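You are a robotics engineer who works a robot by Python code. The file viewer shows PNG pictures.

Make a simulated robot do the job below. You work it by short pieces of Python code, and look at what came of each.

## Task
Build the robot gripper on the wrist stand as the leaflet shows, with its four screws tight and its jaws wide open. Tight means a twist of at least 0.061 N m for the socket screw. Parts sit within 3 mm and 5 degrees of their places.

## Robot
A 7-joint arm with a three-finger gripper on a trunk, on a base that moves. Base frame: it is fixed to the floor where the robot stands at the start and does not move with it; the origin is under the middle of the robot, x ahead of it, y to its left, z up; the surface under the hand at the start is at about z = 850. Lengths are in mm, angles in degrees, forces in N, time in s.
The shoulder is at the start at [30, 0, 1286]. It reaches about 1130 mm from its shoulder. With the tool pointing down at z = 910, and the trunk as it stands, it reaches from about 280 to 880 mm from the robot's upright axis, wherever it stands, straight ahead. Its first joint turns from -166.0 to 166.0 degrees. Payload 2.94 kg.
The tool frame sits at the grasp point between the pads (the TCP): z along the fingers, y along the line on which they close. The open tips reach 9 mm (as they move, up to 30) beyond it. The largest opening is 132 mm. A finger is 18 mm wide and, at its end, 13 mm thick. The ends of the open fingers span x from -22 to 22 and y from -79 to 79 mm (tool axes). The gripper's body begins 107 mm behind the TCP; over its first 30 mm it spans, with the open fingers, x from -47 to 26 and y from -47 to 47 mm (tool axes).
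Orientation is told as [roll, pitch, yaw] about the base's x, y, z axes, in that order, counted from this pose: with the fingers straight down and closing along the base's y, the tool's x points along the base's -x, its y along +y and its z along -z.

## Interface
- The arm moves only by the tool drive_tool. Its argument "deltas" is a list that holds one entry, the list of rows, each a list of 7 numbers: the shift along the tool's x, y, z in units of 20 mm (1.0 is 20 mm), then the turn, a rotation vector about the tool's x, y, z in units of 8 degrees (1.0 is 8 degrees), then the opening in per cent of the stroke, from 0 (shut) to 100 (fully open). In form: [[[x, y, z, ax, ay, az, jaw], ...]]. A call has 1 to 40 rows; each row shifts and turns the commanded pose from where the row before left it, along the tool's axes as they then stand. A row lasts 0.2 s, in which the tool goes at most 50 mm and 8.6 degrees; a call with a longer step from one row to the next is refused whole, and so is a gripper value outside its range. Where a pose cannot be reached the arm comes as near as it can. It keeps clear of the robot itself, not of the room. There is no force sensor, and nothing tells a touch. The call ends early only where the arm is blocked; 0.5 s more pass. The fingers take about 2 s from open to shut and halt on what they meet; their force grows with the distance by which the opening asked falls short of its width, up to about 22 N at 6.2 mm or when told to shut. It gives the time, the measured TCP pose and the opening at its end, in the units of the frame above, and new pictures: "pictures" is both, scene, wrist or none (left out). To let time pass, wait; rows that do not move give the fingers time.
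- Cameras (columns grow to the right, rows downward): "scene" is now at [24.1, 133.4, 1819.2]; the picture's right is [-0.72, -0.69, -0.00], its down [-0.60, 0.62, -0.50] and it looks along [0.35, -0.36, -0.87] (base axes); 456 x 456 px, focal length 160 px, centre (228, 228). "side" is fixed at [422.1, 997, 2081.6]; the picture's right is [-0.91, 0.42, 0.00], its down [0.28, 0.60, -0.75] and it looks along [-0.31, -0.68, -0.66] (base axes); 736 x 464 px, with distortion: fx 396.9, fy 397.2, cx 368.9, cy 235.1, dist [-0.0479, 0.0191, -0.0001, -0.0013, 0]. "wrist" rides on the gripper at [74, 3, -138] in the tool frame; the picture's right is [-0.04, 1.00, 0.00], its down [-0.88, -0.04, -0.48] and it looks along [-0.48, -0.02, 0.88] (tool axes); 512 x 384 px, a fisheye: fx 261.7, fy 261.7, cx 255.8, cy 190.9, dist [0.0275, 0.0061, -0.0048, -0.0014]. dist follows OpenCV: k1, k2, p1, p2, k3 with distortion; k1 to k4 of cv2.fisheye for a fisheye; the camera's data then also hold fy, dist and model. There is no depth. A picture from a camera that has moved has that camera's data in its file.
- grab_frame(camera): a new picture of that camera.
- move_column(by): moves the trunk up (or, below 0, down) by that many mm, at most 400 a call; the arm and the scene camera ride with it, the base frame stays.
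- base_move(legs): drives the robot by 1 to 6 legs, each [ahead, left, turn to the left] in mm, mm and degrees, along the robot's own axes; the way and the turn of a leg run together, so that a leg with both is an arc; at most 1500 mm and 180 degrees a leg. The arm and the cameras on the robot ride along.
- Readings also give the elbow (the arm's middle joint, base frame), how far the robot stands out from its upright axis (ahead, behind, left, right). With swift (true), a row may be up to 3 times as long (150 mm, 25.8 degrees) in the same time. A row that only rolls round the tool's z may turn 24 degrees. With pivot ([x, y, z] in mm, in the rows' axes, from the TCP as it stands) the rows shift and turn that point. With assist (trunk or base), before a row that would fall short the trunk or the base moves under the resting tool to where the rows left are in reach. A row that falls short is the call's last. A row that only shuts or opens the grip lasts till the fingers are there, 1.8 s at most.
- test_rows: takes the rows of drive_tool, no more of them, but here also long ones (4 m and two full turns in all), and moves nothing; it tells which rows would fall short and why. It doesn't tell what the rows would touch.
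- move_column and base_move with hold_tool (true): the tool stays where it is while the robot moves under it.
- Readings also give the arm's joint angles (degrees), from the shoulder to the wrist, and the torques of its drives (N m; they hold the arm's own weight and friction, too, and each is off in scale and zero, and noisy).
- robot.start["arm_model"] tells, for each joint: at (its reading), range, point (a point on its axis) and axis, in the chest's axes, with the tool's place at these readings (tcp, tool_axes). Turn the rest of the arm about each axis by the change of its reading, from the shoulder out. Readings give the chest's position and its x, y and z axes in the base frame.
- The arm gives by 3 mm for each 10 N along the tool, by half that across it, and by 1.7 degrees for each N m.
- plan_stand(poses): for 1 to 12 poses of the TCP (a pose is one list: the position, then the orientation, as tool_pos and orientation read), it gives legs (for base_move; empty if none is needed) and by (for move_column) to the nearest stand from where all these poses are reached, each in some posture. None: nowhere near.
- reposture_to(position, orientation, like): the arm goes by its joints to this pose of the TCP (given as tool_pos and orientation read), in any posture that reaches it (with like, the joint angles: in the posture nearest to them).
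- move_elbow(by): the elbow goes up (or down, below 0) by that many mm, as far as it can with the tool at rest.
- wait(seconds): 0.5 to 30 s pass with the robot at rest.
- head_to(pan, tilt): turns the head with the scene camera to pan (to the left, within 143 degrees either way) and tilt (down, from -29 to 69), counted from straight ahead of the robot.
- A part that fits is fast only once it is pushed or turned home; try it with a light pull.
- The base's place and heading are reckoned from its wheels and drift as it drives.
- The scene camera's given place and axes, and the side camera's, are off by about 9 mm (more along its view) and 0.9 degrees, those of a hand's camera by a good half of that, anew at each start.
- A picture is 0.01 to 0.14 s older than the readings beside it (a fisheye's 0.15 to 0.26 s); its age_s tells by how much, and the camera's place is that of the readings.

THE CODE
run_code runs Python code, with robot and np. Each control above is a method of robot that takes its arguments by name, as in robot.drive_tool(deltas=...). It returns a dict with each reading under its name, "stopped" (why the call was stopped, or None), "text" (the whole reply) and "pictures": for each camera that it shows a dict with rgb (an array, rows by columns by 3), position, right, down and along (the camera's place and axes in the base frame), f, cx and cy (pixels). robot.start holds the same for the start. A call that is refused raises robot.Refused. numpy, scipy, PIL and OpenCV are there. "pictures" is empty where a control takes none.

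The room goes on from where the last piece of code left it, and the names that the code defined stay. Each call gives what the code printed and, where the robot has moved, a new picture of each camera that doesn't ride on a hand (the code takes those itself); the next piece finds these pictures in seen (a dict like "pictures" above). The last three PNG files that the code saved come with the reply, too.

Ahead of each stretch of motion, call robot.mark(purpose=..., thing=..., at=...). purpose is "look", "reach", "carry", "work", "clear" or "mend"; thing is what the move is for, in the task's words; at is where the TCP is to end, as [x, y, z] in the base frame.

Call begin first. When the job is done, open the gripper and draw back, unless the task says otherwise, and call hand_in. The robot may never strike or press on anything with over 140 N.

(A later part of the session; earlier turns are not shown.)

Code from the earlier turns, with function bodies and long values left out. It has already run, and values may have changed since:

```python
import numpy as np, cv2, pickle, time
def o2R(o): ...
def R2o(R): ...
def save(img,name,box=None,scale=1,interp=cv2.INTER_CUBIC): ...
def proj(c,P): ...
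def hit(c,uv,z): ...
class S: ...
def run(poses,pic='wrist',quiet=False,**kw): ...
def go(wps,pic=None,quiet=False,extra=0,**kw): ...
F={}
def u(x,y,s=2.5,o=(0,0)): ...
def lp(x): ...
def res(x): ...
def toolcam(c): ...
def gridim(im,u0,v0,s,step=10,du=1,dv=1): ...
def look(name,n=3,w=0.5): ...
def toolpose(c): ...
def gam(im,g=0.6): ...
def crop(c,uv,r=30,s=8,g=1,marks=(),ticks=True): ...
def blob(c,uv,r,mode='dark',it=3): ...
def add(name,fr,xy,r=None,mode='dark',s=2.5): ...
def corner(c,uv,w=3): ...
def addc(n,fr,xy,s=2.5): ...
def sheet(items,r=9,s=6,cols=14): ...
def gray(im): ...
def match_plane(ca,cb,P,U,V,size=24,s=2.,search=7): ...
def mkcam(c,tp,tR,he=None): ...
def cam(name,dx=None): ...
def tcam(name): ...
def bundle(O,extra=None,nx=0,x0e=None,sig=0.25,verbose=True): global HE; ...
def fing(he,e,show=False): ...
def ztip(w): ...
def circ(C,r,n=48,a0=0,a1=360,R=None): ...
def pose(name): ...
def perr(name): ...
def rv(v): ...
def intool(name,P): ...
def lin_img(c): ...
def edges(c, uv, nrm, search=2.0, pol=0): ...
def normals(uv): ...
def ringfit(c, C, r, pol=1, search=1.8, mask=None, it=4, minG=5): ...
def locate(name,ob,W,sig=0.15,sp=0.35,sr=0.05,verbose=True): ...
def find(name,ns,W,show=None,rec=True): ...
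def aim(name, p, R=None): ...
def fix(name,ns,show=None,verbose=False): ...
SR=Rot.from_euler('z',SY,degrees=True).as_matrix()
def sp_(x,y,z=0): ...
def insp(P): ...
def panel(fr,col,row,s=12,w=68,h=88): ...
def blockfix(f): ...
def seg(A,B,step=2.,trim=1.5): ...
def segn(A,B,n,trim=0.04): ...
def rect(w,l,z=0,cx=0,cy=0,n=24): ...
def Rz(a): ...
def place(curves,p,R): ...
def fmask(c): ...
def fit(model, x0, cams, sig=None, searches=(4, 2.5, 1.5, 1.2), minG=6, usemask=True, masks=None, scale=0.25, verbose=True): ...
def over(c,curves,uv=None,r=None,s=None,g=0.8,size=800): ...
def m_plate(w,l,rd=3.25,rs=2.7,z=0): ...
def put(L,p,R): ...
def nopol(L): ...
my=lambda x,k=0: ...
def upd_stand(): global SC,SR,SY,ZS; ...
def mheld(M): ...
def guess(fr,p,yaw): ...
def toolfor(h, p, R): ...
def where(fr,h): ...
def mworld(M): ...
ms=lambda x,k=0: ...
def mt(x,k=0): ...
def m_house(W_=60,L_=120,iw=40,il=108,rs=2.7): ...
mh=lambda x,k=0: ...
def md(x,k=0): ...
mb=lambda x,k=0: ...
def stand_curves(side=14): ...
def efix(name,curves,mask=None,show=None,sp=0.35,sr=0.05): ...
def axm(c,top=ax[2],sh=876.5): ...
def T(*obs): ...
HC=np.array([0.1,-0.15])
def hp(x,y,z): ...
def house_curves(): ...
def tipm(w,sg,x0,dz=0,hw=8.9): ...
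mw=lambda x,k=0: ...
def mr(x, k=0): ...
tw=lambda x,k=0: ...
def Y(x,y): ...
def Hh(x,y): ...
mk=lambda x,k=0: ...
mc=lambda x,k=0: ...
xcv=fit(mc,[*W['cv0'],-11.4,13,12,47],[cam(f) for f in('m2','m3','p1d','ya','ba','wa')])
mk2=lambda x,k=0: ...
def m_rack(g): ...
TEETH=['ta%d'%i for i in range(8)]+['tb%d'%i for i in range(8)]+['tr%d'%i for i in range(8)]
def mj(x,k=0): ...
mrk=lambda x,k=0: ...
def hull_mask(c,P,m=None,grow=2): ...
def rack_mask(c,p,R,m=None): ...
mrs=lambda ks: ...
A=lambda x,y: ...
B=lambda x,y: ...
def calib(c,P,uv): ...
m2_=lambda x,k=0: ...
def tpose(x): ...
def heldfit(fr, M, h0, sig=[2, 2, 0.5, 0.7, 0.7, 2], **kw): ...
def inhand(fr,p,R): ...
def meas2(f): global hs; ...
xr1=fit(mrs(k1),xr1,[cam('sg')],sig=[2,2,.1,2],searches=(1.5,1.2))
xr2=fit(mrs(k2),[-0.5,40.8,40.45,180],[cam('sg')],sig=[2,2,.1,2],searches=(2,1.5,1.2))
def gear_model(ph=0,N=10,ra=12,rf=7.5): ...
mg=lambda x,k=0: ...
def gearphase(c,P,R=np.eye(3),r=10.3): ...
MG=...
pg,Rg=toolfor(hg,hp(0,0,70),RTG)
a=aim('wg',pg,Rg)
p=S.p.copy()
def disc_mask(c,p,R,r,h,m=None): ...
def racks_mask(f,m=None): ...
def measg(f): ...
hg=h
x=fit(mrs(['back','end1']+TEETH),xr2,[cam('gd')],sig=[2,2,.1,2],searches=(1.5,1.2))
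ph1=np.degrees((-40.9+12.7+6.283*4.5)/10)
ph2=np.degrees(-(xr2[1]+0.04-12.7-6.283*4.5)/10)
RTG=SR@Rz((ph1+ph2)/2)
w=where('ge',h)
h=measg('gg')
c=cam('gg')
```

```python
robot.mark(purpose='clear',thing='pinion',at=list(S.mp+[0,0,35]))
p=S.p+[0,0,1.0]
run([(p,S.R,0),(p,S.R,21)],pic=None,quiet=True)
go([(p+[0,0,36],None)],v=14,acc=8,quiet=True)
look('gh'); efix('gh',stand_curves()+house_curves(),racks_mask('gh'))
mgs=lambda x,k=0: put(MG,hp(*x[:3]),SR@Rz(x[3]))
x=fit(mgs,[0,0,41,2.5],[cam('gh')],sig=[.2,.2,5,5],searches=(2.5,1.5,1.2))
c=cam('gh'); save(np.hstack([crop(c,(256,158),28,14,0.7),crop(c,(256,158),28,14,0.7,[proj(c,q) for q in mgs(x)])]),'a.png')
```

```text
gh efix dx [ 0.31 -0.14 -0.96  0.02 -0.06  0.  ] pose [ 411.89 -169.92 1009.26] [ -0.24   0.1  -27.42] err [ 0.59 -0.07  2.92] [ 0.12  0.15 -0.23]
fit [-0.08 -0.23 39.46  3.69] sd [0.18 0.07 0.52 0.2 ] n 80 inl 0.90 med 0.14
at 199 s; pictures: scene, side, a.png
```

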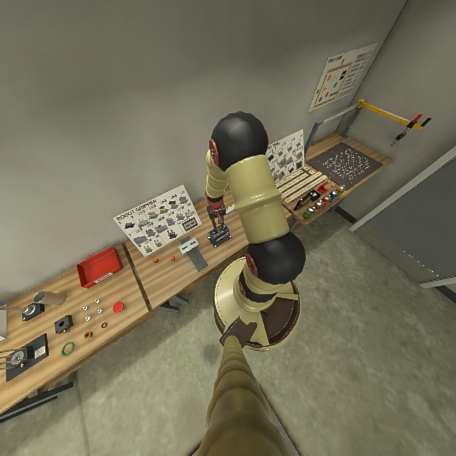

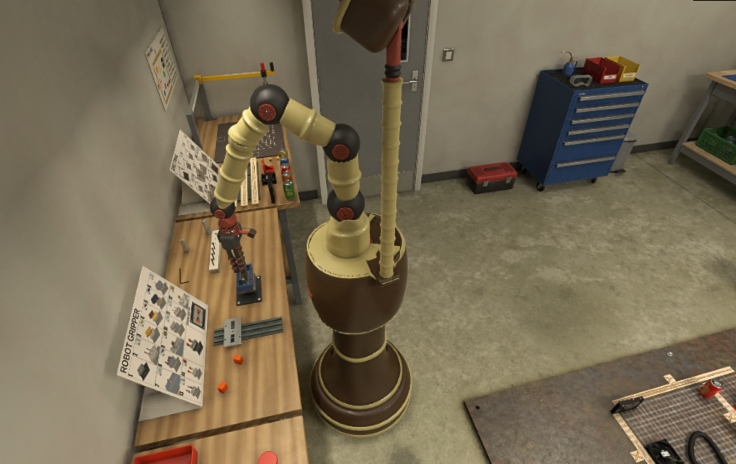

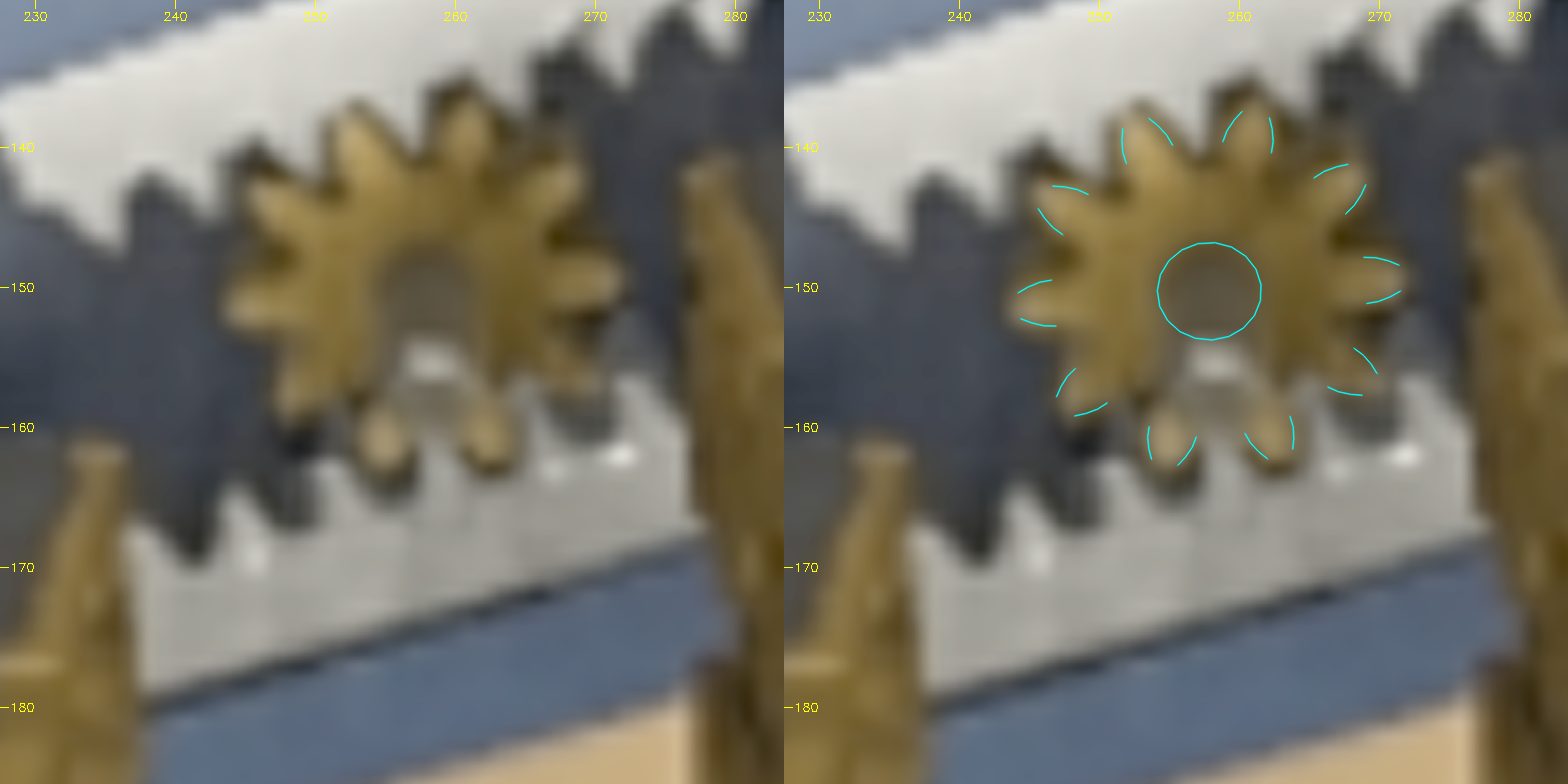

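```python
import os,glob
os.chdir('/workdir/runs/start0') if os.path.isdir('/workdir/runs/start0') else None
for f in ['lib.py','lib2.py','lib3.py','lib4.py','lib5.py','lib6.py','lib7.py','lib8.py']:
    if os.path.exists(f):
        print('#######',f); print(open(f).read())
print(list(F.keys()))
```

```text
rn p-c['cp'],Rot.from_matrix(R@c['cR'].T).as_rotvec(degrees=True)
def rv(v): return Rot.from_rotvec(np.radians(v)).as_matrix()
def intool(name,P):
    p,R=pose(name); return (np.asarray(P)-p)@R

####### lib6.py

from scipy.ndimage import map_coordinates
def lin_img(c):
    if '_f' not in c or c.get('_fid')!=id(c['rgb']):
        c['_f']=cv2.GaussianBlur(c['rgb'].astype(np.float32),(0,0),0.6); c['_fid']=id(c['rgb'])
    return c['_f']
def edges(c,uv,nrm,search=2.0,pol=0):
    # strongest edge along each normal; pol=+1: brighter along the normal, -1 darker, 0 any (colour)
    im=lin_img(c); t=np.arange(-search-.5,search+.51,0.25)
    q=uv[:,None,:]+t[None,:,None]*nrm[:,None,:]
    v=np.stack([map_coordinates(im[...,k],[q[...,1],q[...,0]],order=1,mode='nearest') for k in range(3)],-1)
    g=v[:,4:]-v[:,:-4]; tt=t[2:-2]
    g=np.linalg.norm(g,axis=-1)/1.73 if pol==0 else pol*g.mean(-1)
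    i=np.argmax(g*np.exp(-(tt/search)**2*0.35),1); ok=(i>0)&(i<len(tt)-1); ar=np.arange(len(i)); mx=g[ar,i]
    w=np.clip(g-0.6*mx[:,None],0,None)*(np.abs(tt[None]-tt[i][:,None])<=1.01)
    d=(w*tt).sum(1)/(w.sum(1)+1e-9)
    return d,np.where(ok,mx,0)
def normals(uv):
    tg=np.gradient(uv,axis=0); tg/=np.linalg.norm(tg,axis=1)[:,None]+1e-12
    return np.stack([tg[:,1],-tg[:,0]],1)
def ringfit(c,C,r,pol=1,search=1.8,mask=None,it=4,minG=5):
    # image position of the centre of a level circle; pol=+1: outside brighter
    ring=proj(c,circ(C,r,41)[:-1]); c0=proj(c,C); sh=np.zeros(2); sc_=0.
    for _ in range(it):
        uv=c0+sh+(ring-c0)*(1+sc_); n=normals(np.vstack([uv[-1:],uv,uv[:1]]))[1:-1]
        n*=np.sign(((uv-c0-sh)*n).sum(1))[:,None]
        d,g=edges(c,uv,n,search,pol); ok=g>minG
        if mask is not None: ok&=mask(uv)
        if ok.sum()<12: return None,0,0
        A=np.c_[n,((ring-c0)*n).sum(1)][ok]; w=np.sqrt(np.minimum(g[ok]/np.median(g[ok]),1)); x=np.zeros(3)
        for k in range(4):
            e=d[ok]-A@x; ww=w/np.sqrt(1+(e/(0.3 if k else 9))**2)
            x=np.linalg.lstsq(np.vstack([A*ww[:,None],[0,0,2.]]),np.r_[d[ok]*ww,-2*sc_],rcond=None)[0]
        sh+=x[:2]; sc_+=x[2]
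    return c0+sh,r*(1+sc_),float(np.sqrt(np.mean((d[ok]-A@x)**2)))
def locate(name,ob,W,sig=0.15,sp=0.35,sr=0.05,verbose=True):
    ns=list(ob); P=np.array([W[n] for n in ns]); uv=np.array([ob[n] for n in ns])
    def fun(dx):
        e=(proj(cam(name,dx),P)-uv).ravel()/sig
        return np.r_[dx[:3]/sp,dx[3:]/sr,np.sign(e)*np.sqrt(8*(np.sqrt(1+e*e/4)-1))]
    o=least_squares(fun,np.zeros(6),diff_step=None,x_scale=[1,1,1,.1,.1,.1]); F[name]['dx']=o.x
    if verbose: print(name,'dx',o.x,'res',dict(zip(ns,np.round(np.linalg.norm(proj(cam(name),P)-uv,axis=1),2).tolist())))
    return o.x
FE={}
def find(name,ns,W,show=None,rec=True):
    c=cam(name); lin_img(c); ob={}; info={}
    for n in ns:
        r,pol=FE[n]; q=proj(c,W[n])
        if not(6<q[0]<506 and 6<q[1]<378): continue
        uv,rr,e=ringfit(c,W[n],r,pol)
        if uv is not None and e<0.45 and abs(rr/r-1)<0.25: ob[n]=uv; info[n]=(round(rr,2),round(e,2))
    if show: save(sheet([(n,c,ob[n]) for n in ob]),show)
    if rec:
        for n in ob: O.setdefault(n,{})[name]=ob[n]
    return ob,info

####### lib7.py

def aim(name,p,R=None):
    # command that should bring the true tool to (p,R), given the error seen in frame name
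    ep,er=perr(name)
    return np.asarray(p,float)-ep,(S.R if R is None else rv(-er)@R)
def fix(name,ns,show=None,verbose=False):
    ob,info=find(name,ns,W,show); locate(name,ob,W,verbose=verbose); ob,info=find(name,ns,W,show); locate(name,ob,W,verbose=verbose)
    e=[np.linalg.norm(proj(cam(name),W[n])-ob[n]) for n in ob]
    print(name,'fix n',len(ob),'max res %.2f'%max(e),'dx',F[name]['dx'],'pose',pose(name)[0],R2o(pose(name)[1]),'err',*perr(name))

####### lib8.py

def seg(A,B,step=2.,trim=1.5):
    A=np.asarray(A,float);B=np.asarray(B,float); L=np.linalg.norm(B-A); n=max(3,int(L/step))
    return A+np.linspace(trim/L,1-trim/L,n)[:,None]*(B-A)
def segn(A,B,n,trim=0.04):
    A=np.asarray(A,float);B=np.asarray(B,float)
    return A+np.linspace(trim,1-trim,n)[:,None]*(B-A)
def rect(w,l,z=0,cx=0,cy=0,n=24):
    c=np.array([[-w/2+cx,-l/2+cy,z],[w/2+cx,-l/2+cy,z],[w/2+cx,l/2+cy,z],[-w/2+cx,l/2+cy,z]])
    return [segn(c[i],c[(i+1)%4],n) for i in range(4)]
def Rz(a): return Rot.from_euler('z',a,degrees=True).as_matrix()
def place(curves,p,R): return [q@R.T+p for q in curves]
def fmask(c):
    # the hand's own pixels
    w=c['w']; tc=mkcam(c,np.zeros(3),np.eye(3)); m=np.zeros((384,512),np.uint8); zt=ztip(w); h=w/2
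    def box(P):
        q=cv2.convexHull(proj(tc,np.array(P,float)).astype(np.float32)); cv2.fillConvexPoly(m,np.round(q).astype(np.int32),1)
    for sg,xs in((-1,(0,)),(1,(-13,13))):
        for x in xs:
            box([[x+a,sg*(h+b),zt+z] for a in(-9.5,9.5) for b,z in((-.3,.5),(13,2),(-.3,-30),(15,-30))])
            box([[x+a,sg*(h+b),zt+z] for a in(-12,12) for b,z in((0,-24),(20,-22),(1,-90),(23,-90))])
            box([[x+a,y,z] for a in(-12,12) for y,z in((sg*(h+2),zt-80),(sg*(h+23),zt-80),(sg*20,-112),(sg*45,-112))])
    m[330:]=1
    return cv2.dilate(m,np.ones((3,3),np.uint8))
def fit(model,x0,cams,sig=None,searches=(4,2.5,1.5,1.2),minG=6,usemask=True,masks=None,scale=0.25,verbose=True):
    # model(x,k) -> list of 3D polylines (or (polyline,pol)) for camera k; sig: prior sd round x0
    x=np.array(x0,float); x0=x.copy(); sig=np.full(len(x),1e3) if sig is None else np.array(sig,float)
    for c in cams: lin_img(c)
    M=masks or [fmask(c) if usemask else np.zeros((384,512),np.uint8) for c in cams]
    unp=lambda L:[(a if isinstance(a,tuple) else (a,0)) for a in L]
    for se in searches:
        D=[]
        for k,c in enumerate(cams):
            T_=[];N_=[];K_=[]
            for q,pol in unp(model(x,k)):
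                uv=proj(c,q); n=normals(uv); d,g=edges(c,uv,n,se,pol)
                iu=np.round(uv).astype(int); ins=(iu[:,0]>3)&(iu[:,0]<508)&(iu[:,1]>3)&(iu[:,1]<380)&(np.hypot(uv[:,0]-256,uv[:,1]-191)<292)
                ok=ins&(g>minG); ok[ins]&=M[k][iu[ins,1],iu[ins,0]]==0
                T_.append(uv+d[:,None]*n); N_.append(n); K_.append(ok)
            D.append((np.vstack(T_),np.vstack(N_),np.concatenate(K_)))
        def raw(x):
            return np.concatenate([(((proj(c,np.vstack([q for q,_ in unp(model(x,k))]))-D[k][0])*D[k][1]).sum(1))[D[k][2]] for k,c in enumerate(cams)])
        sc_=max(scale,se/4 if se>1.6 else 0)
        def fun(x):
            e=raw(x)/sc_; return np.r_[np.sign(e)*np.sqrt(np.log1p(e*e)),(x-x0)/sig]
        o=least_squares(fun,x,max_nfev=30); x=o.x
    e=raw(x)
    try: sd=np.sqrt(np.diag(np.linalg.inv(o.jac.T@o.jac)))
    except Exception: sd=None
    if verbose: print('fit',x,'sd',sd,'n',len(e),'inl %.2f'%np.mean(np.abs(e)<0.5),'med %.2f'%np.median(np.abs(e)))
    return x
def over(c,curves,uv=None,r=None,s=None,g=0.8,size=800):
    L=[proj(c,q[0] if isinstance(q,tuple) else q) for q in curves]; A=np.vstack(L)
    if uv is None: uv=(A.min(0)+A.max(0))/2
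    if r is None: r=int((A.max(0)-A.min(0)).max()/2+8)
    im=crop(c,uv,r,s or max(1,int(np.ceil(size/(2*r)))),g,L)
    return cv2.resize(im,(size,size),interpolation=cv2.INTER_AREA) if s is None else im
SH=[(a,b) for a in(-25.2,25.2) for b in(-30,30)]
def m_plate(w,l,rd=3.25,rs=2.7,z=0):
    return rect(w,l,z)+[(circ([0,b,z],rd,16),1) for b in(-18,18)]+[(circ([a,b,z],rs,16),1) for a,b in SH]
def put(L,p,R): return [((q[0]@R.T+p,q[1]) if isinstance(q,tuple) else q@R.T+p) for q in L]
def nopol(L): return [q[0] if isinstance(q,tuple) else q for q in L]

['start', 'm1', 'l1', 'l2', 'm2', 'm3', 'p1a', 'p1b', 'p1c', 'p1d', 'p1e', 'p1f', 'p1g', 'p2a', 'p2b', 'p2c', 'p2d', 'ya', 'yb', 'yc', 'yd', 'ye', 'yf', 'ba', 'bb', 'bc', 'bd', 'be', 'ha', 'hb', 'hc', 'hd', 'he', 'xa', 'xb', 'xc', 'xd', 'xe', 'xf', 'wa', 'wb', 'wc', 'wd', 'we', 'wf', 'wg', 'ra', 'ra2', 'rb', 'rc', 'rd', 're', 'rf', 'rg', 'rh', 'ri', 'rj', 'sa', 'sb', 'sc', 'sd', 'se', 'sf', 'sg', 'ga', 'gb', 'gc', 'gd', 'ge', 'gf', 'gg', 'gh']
at 199 s; pictures: none, as the robot has not moved
```

```python
ims=[]
for col,row in [(c,r) for r in range(3) for c in range(5)]:
    pass
import dis
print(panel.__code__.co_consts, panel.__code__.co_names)
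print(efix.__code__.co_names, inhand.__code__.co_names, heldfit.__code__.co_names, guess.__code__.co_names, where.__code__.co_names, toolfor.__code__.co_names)
save(F['gh']['rgb'],'a.png',scale=2)
save(F['l1']['rgb'],'b.png',scale=2)
save(F['l2']['rgb'],'c.png',scale=2)
print(xcv, xr1, xr2)
```

```text
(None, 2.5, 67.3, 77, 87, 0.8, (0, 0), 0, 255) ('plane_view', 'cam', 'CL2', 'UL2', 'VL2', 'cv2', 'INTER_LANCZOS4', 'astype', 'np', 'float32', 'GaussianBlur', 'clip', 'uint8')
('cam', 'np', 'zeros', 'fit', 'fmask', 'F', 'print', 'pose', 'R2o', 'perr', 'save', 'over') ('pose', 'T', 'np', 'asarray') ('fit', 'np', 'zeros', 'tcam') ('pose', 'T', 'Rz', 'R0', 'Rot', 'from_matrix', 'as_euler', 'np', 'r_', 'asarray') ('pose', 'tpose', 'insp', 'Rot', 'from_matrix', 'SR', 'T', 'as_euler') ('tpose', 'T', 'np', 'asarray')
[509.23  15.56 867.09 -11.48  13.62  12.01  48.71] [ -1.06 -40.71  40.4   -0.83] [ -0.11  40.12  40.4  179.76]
at 199 s; pictures: a.png, b.png, c.png
```

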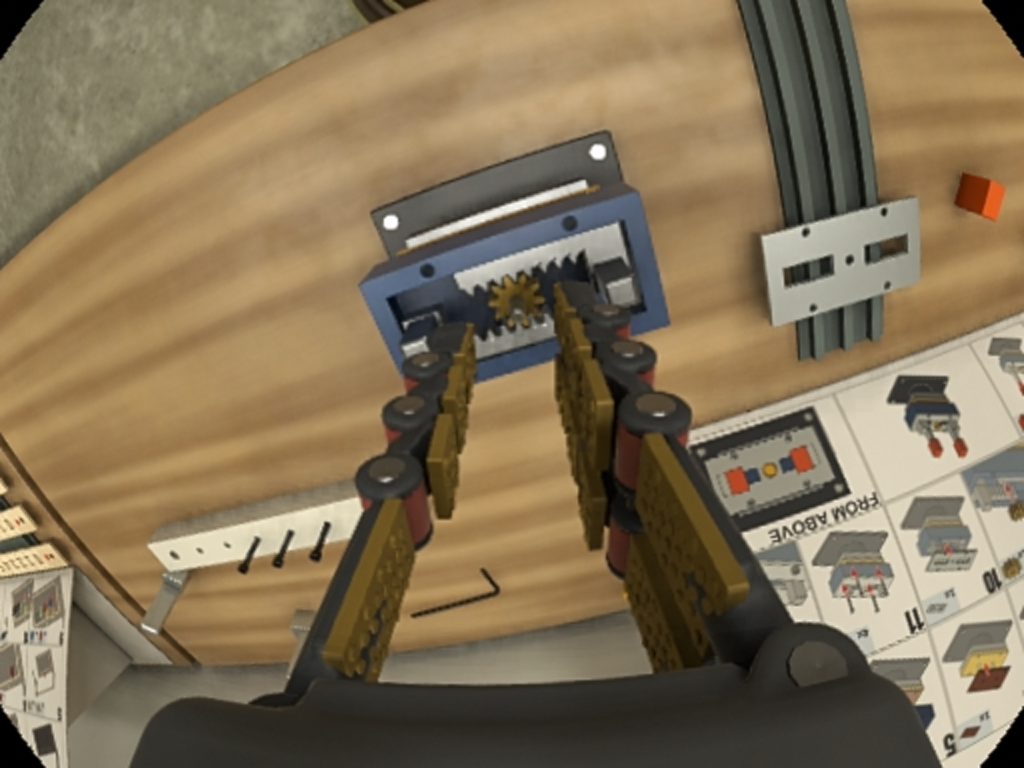

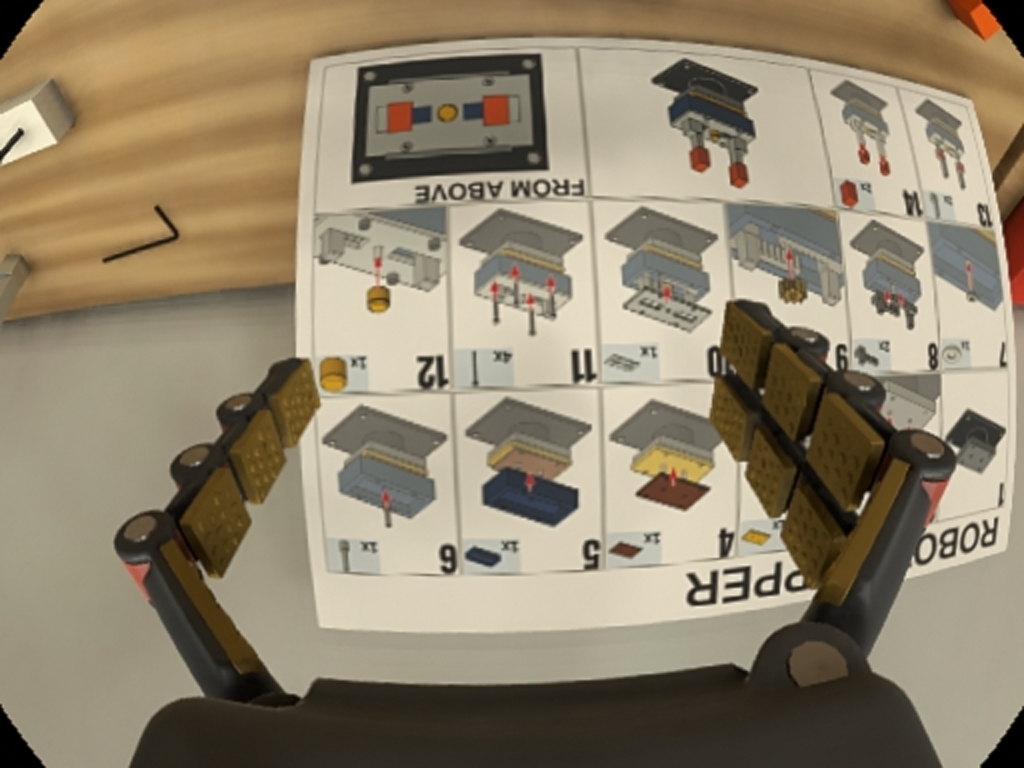

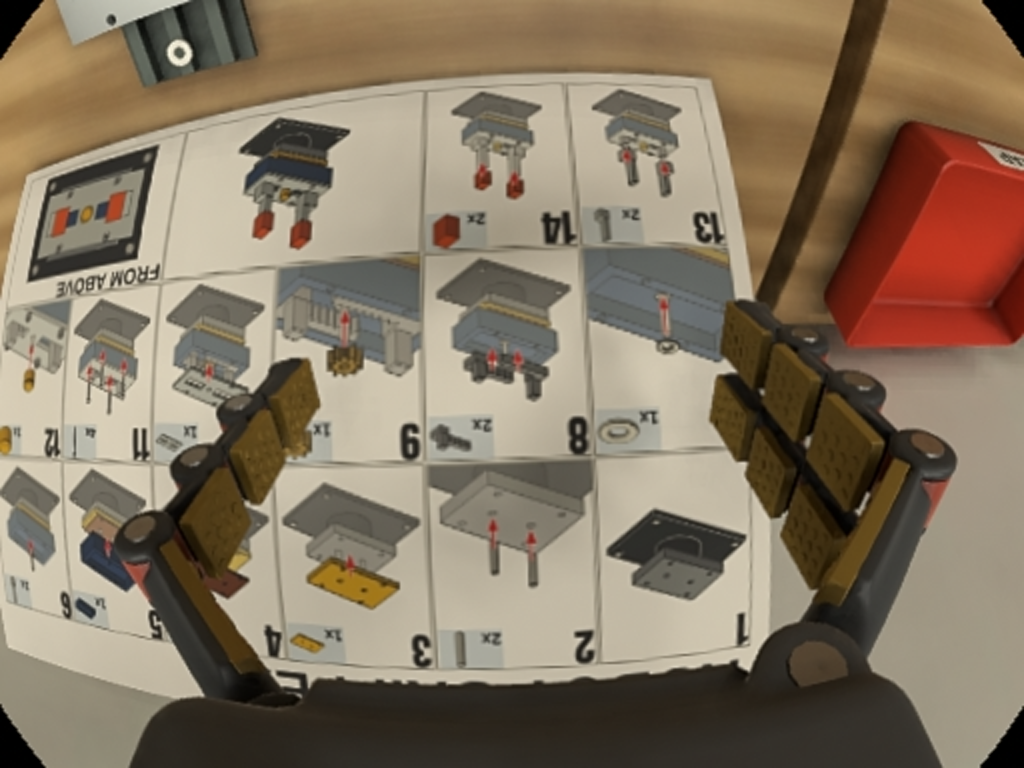

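```python
a=[panel('l1',c,1,s=8) for c in (3,4,5)]
save(np.hstack(a),'a.png')
a=[panel('l2',c,2,s=8) for c in (0,1)]+[panel('l2',2.5,2,s=8)]
save(np.hstack(a),'b.png')
save(panel('l1',4.5,2,s=9,w=130),'c.png')
```

```text
at 199 s; pictures: a.png, b.png, c.png
```

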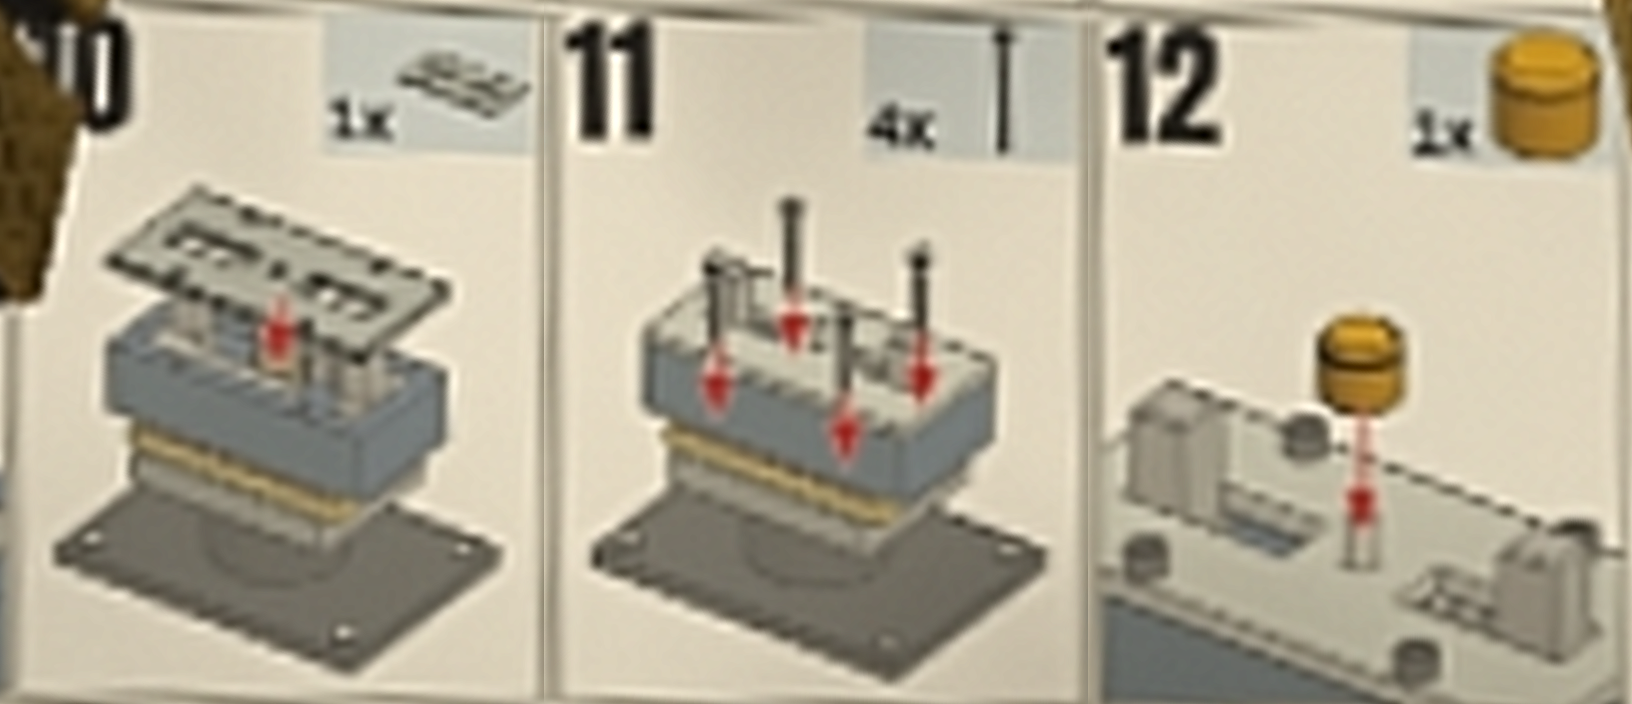

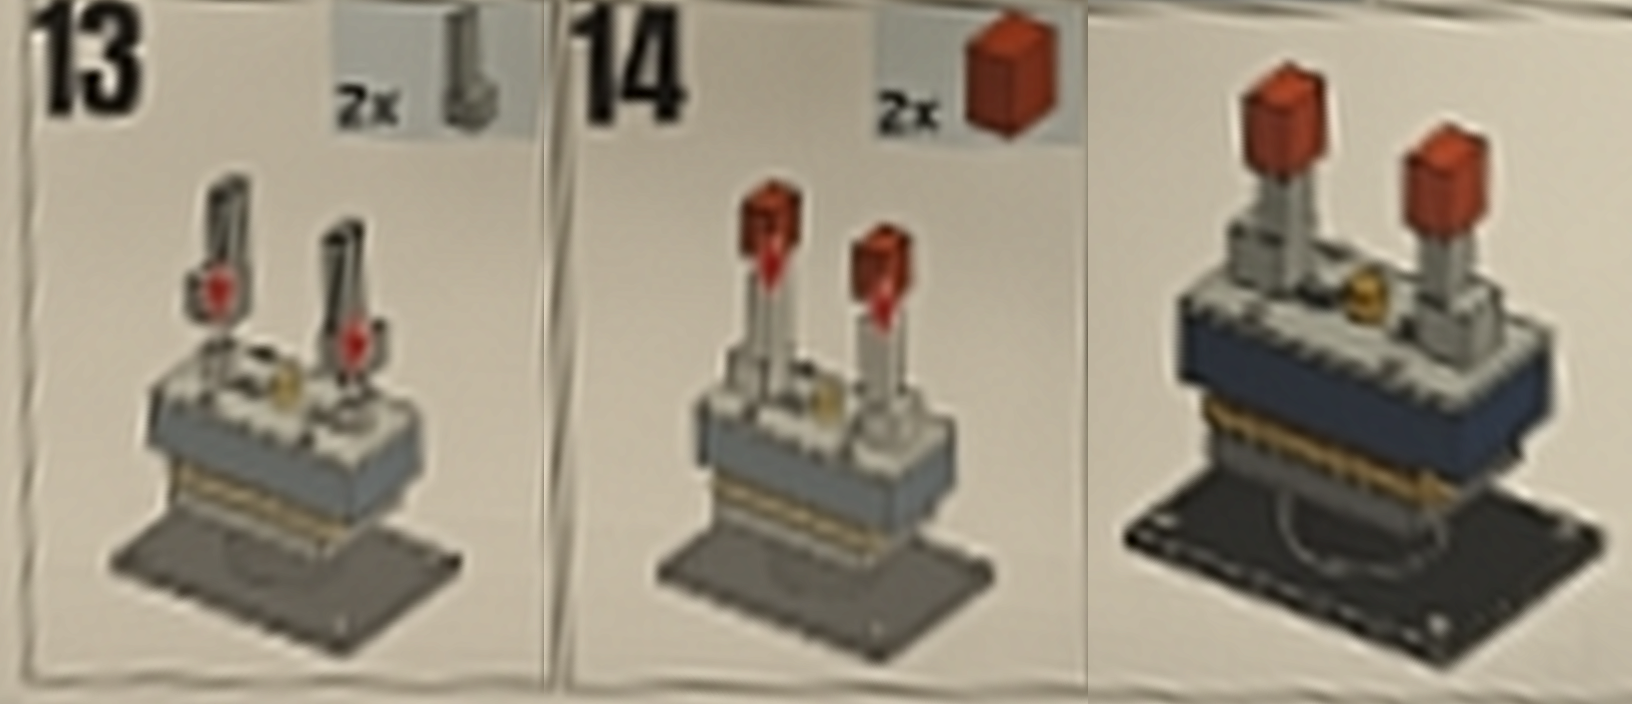

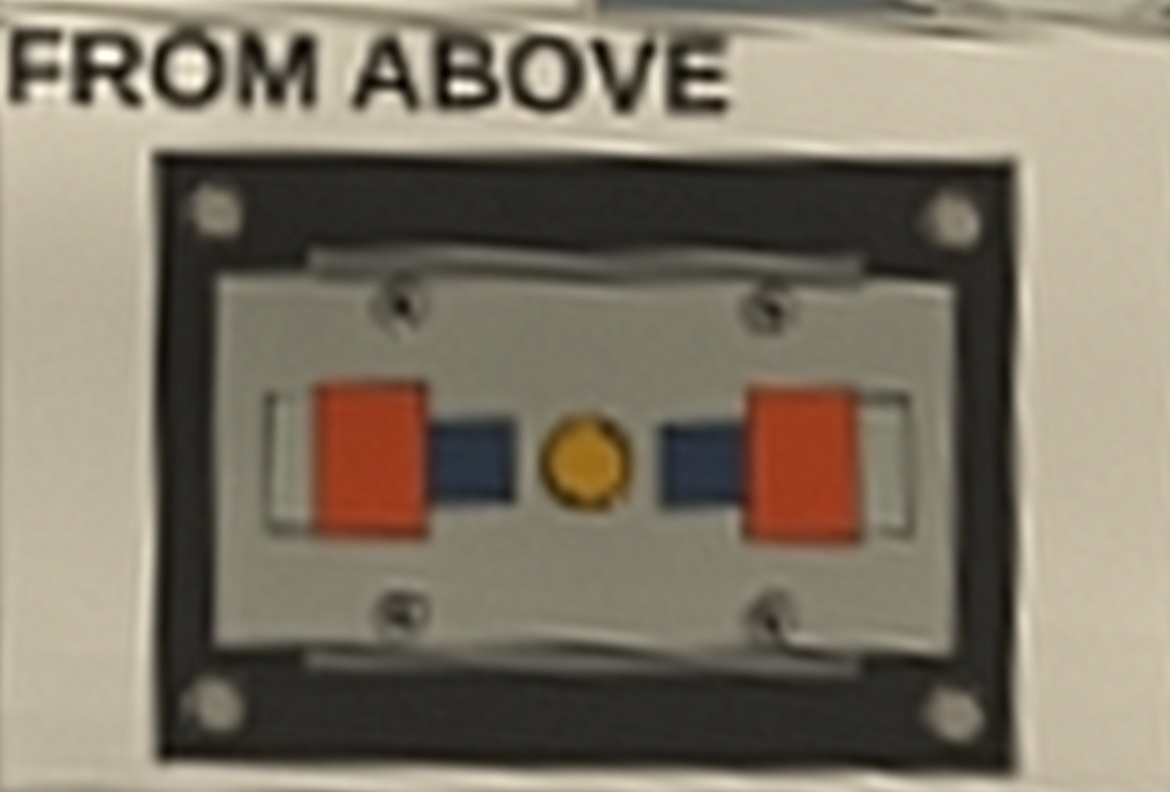

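```python
P1=np.array([515,130,870.]);P2=np.array([585,215,870.])
def views(P,rmax=285):
    out=[]
    for n in F:
        c=cam(n); q=proj(c,P); d=np.linalg.norm(c['position']-P)
        if 15<q[0]<497 and 15<q[1]<320 and np.hypot(q[0]-256,q[1]-191)<rmax and fmask(c)[int(q[1]),int(q[0])]==0 and (P-c['position'])@c['along']>0: out.append((round(d),n))
    return sorted(out)
print(views(P1)); print(views(P2))
def tiles(P,ns,r=30,s=6,g=0.8,curves=None,cols=4):
    ims=[]
    for n in ns:
        c=cam(n); im=crop(c,proj(c,P),r,s,g,[proj(c,q) for q in nopol(curves)] if curves else [])
        cv2.putText(im,n,(5,2*r*s-8),0,0.6,(0,255,0),2); ims.append(im)
    while len(ims)%cols: ims.append(0*ims[0])
    return np.vstack([np.hstack(ims[i:i+cols]) for i in range(0,len(ims),cols)])
save(tiles(P1,[n for d,n in views(P1)[:12]]),'a.png')
save(tiles(P2,[n for d,n in views(P2)[:8]]),'b.png')
```

```text
[(192, 'wc'), (193, 'wb'), (202, 'wa'), (278, 'm2'), (294, 'ya'), (382, 'p2c'), (403, 'yf'), (408, 'ge'), (409, 'be'), (410, 'gd'), (410, 'xe'), (411, 'm3'), (415, 'wf'), (417, 'xc'), (418, 'gh'), (418, 'xd'), (420, 'we'), (423, 'he'), (423, 'wd'), (425, 'xf'), (429, 'wg'), (454, 're'), (470, 'rj'), (497, 'm1')]
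[(275, 'wa'), (317, 'bb'), (330, 'ba'), (338, 'm2')]
at 199 s; pictures: a.png, b.png
```

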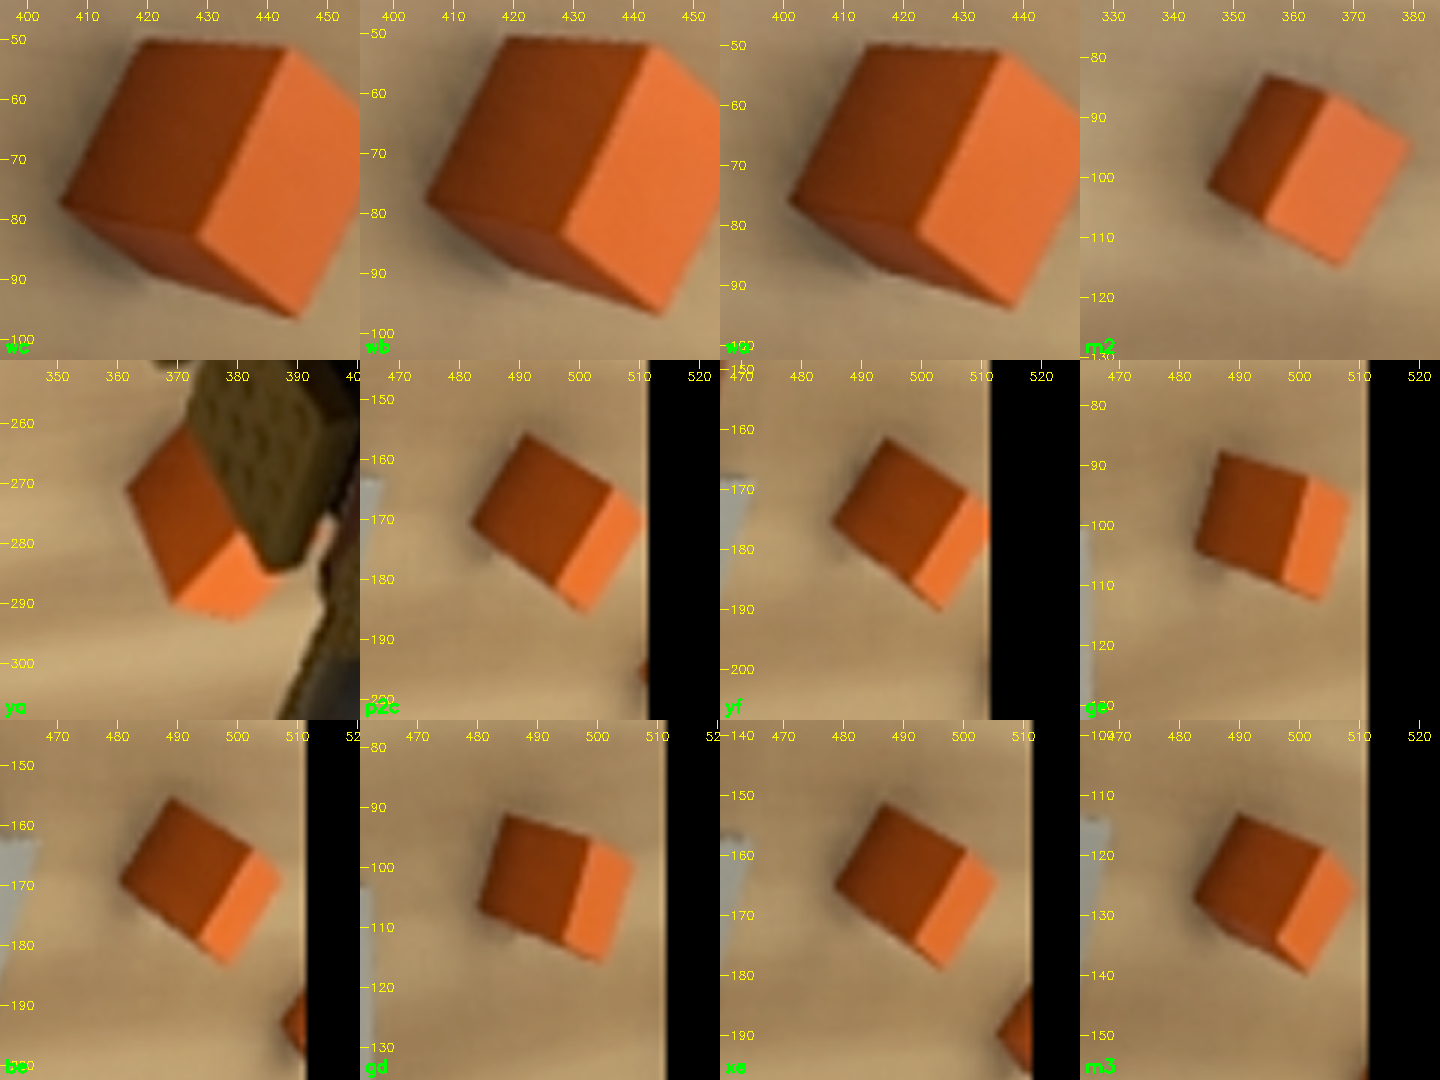

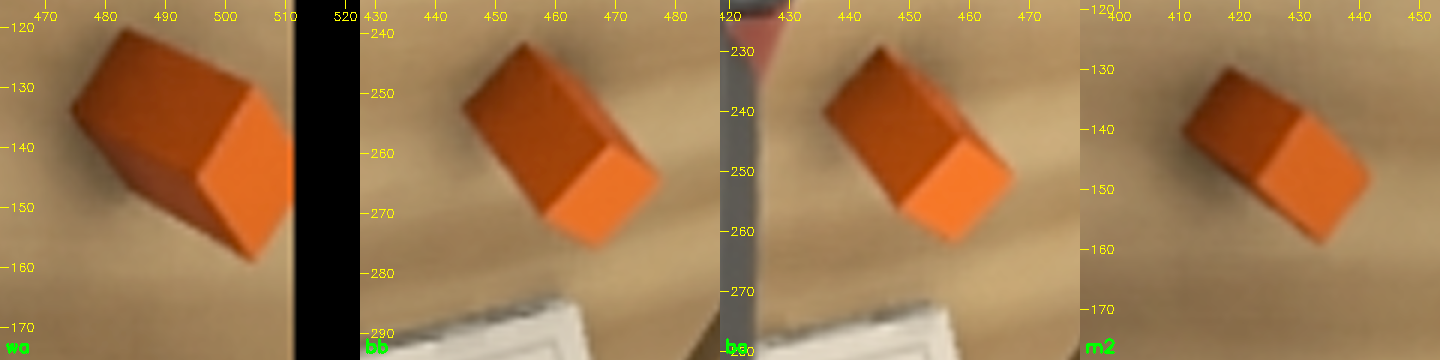

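```python
ZT=849.5
def boxedges(c,p,R,w,l,z0,z1,n=14,bottom=True):
    # visible edges of a box (w along x, l along y)
    V=np.array([[-w/2,-l/2],[w/2,-l/2],[w/2,l/2],[-w/2,l/2]]); cl=(c['position']-p)@R
    N=np.array([[0,-1],[1,0],[0,1],[-1,0]]); vis=[(cl[:2]-V[i])@N[i]>1.0 for i in range(4)]
    L=[]
    for i in range(4):
        j=(i+1)%4
        L.append(segn([*V[i],z1],[*V[j],z1],n,0.1))
        if vis[i] and bottom: L.append(segn([*V[i],z0],[*V[j],z0],n,0.1))
        if vis[i] or vis[i-1]: L.append(segn([*V[i],z0],[*V[i],z1],n,0.1))
    return L
def boxfit(x0,ns,sig,z0=ZT,**kw):
    cs=[cam(n) for n in ns]
    x=np.array(x0,float)
    for se in [(5,3),(2,1.5,1.2)]:
        xr=x.copy()
        def M(x,k):
            c=dict(cs[k]); p=np.array([x[0],x[1],0]); R=Rz(x[2])
            c['position']=p+R@((cs[k]['position']-[xr[0],xr[1],0])@Rz(xr[2]))
            # keep the visibility pattern of the reference
            L=boxedges(c,p,R,xr[3],xr[4],z0,z0+xr[5])
            return [(q-[0,0,z0])*[x[3]/xr[3],x[4]/xr[4],x[5]/xr[5]]@R.T+[x[0],x[1],z0] for q in L]
        x=fit(M,x,cs,sig=sig,searches=se,**kw)
    return x,[M(x,k) for k in range(len(cs))]
c=cam('m2'); q=hit(c,np.array([[366,86],[379.5,95],[367.5,115],[355,107.5]]),881.5); print(q,q.mean(0),np.degrees(np.arctan2(*(q[3]-q[0])[[1,0]])))
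ns=['wa','wc','m2','ge','yf','m3']
xp1,Ls=boxfit([*q.mean(0)[:2],np.degrees(np.arctan2(*(q[3]-q[0])[[1,0]])),25,18,32],ns,[5,5,10,3,3,4])
save(np.hstack([over(cam(n),L,size=400) for n,L in zip(ns[:4],Ls)]),'a.png')
q=hit(c,np.array([[431,137],[442,148],[433,159.5],[422.5,148.5]]),ZT+xp1[5]); print(q,q.mean(0),np.degrees(np.arctan2(*(q[1]-q[0])[[1,0]])))
ns=['wa','bb','ba','m2']
xp2,Ls=boxfit([*q.mean(0)[:2],np.degrees(np.arctan2(*(q[1]-q[0])[[1,0]])),*xp1[3:]],ns,[5,5,10,.3,.3,.3])
save(np.hstack([over(cam(n),L,size=400) for n,L in zip(ns[:4],Ls)]),'b.png')
Rc=Rz(xcv[3]); print('pad1 corners in cover frame',(np.array([[a*xp1[3]/2,b*xp1[4]/2,0] for a in(-1,1) for b in(-1,1)])@Rz(xp1[2]).T+[xp1[0],xp1[1],0]-[xcv[0],xcv[1],0])@Rc)
for n in ['hb','hc','bb','bc','yb','yc']: print(n,F[n]['w'],pose(n)[0],R2o(pose(n)[1]),*perr(n))
```

```text
[[499.31 138.71 881.5 ]
 [510.24 152.41 881.5 ]
 [528.67 137.45 881.5 ]
 [518.83 124.8  881.5 ]] [514.26 138.34 881.5 ] -35.454282125075544
fit [514.89 139.53 -36.28  24.65  17.25  29.79] sd [0.06 0.11 0.37 0.09 0.14 0.15] n 679 inl 0.83 med 0.21
fit [514.81 139.49 -36.81  24.47  17.17  29.99] sd [0.02 0.04 0.16 0.03 0.06 0.06] n 660 inl 0.88 med 0.18
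[[566.92 218.15 879.49]
 [583.72 236.08 879.49]
 [596.46 223.43 879.49]
 [579.18 206.59 879.49]] [581.57 221.07 879.49] 46.88286353884808
fit [582.11 221.72  47.29  24.54  17.62  29.79] sd [0.13 0.13 0.37 0.21 0.11 0.14] n 453 inl 0.70 med 0.28
fit [582.24 221.71  47.33  24.7   17.56  29.79] sd [0.06 0.06 0.15 0.11 0.05 0.07] n 446 inl 0.81 med 0.23
pad1 corners in cover frame [[-33.92 120.04   0.  ]
 [-26.58 135.56   0.  ]
 [-11.8  109.57   0.  ]
 [ -4.46 125.09   0.  ]]
hb 119.6 [ 270.02 -519.68  871.63] [  -0.18   -0.11 -101.74] [-1.12  1.17  2.83] [-0.14  0.27 -0.17]
hc 119.6 [ 409.9  -167.72  951.35] [ -0.29  -0.01 -12.  ] [-0.26  0.7   1.94] [ 0.08 -0.13 -0.16]
bb 85.5 [436.5   31.49 884.34] [ -0.08   0.13 -11.61] [-0.56  0.52  3.  ] [-0.3   0.18 -0.03]
bc 85.5 [ 411.17 -168.23  949.65] [  0.26  -0.19 -11.11] [-0.4   0.81  1.47] [0.07 0.02 0.22]
yb 99.8 [362.76  44.79 878.95] [  0.    -0.26 -11.  ] [-0.8   0.02  1.58] [-0.33 -0.06  0.21]
yc 99.8 [ 411.13 -168.46  942.07] [ -0.34   0.12 -11.02] [-0.56  0.83  0.98] [-0.02  0.02  0.03]
at 199 s; pictures: a.png, b.png
```

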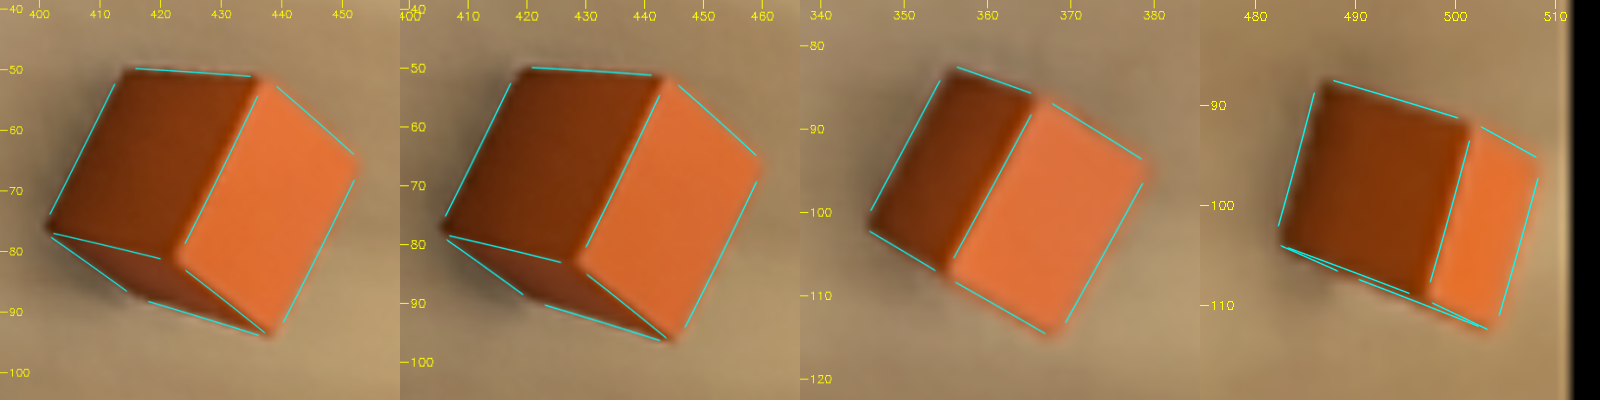

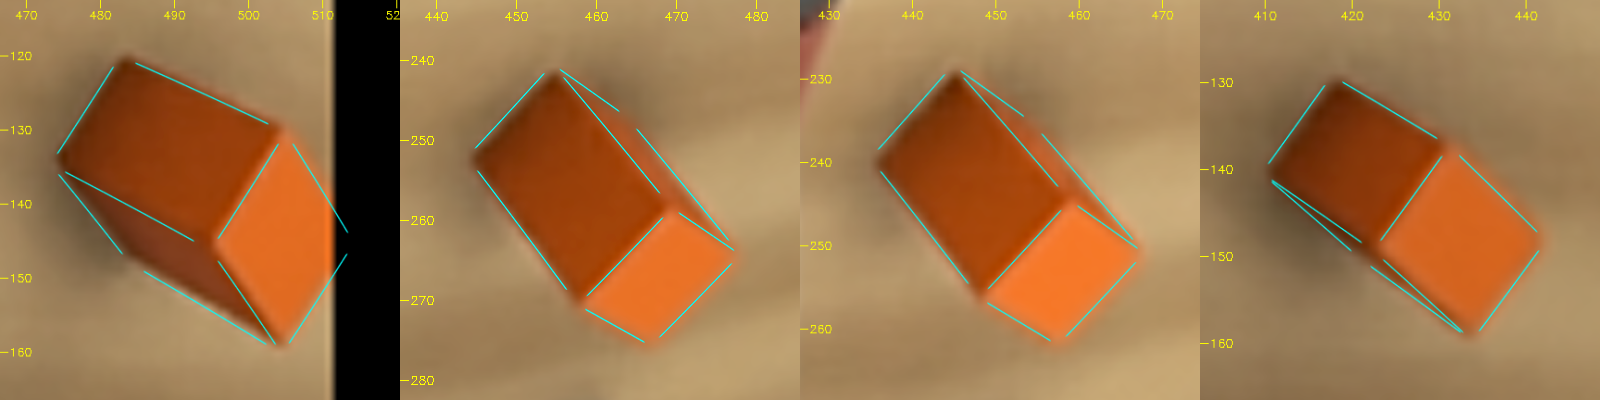

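```python
RC=o2R([0,0,xcv[3]])
p,R=aim('bb',[xcv[0],xcv[1],897],RC)
robot.mark(purpose='reach',thing='cover',at=[509,16,877])
go([([p[0]-6,p[1]-14,995],R,100),(p,R,100)],v=40,blend=50,extra=1)
look('ca'); fix('ca',['b1','b2','cv0','cv1','cv2','cv3','cv4'])
save(over(cam('ca'),mc(xcv),size=900),'a.png'); save(F['ca']['rgb'],'b.png',scale=2)
```

```text
t 201.9 pos [510.0, 12.9, 897.0] ori [0.3, -0.2, -11.7] w 132.2 err [ 0.2 -2.1  3. ] [-0.05 -0.07 -0.26] 
  q [-1.4, 19.3, 48.3, 92.6, 1.1, 19.3, 12.1] tq [0.21, -27.18, -18.96, -6.49, 0.05, 0.02, -0.03] chest z 1283.2
ca fix n 6 max res 0.40 dx [-0.21  0.01  0.02  0.    0.01  0.02] pose [510.77  13.49 896.56] [  0.32  -0.05 -11.8 ] err [ 0.99 -1.55  2.56] [ 0.01  0.06 -0.36]
at 202 s; pictures: scene, side, a.png, b.png
```

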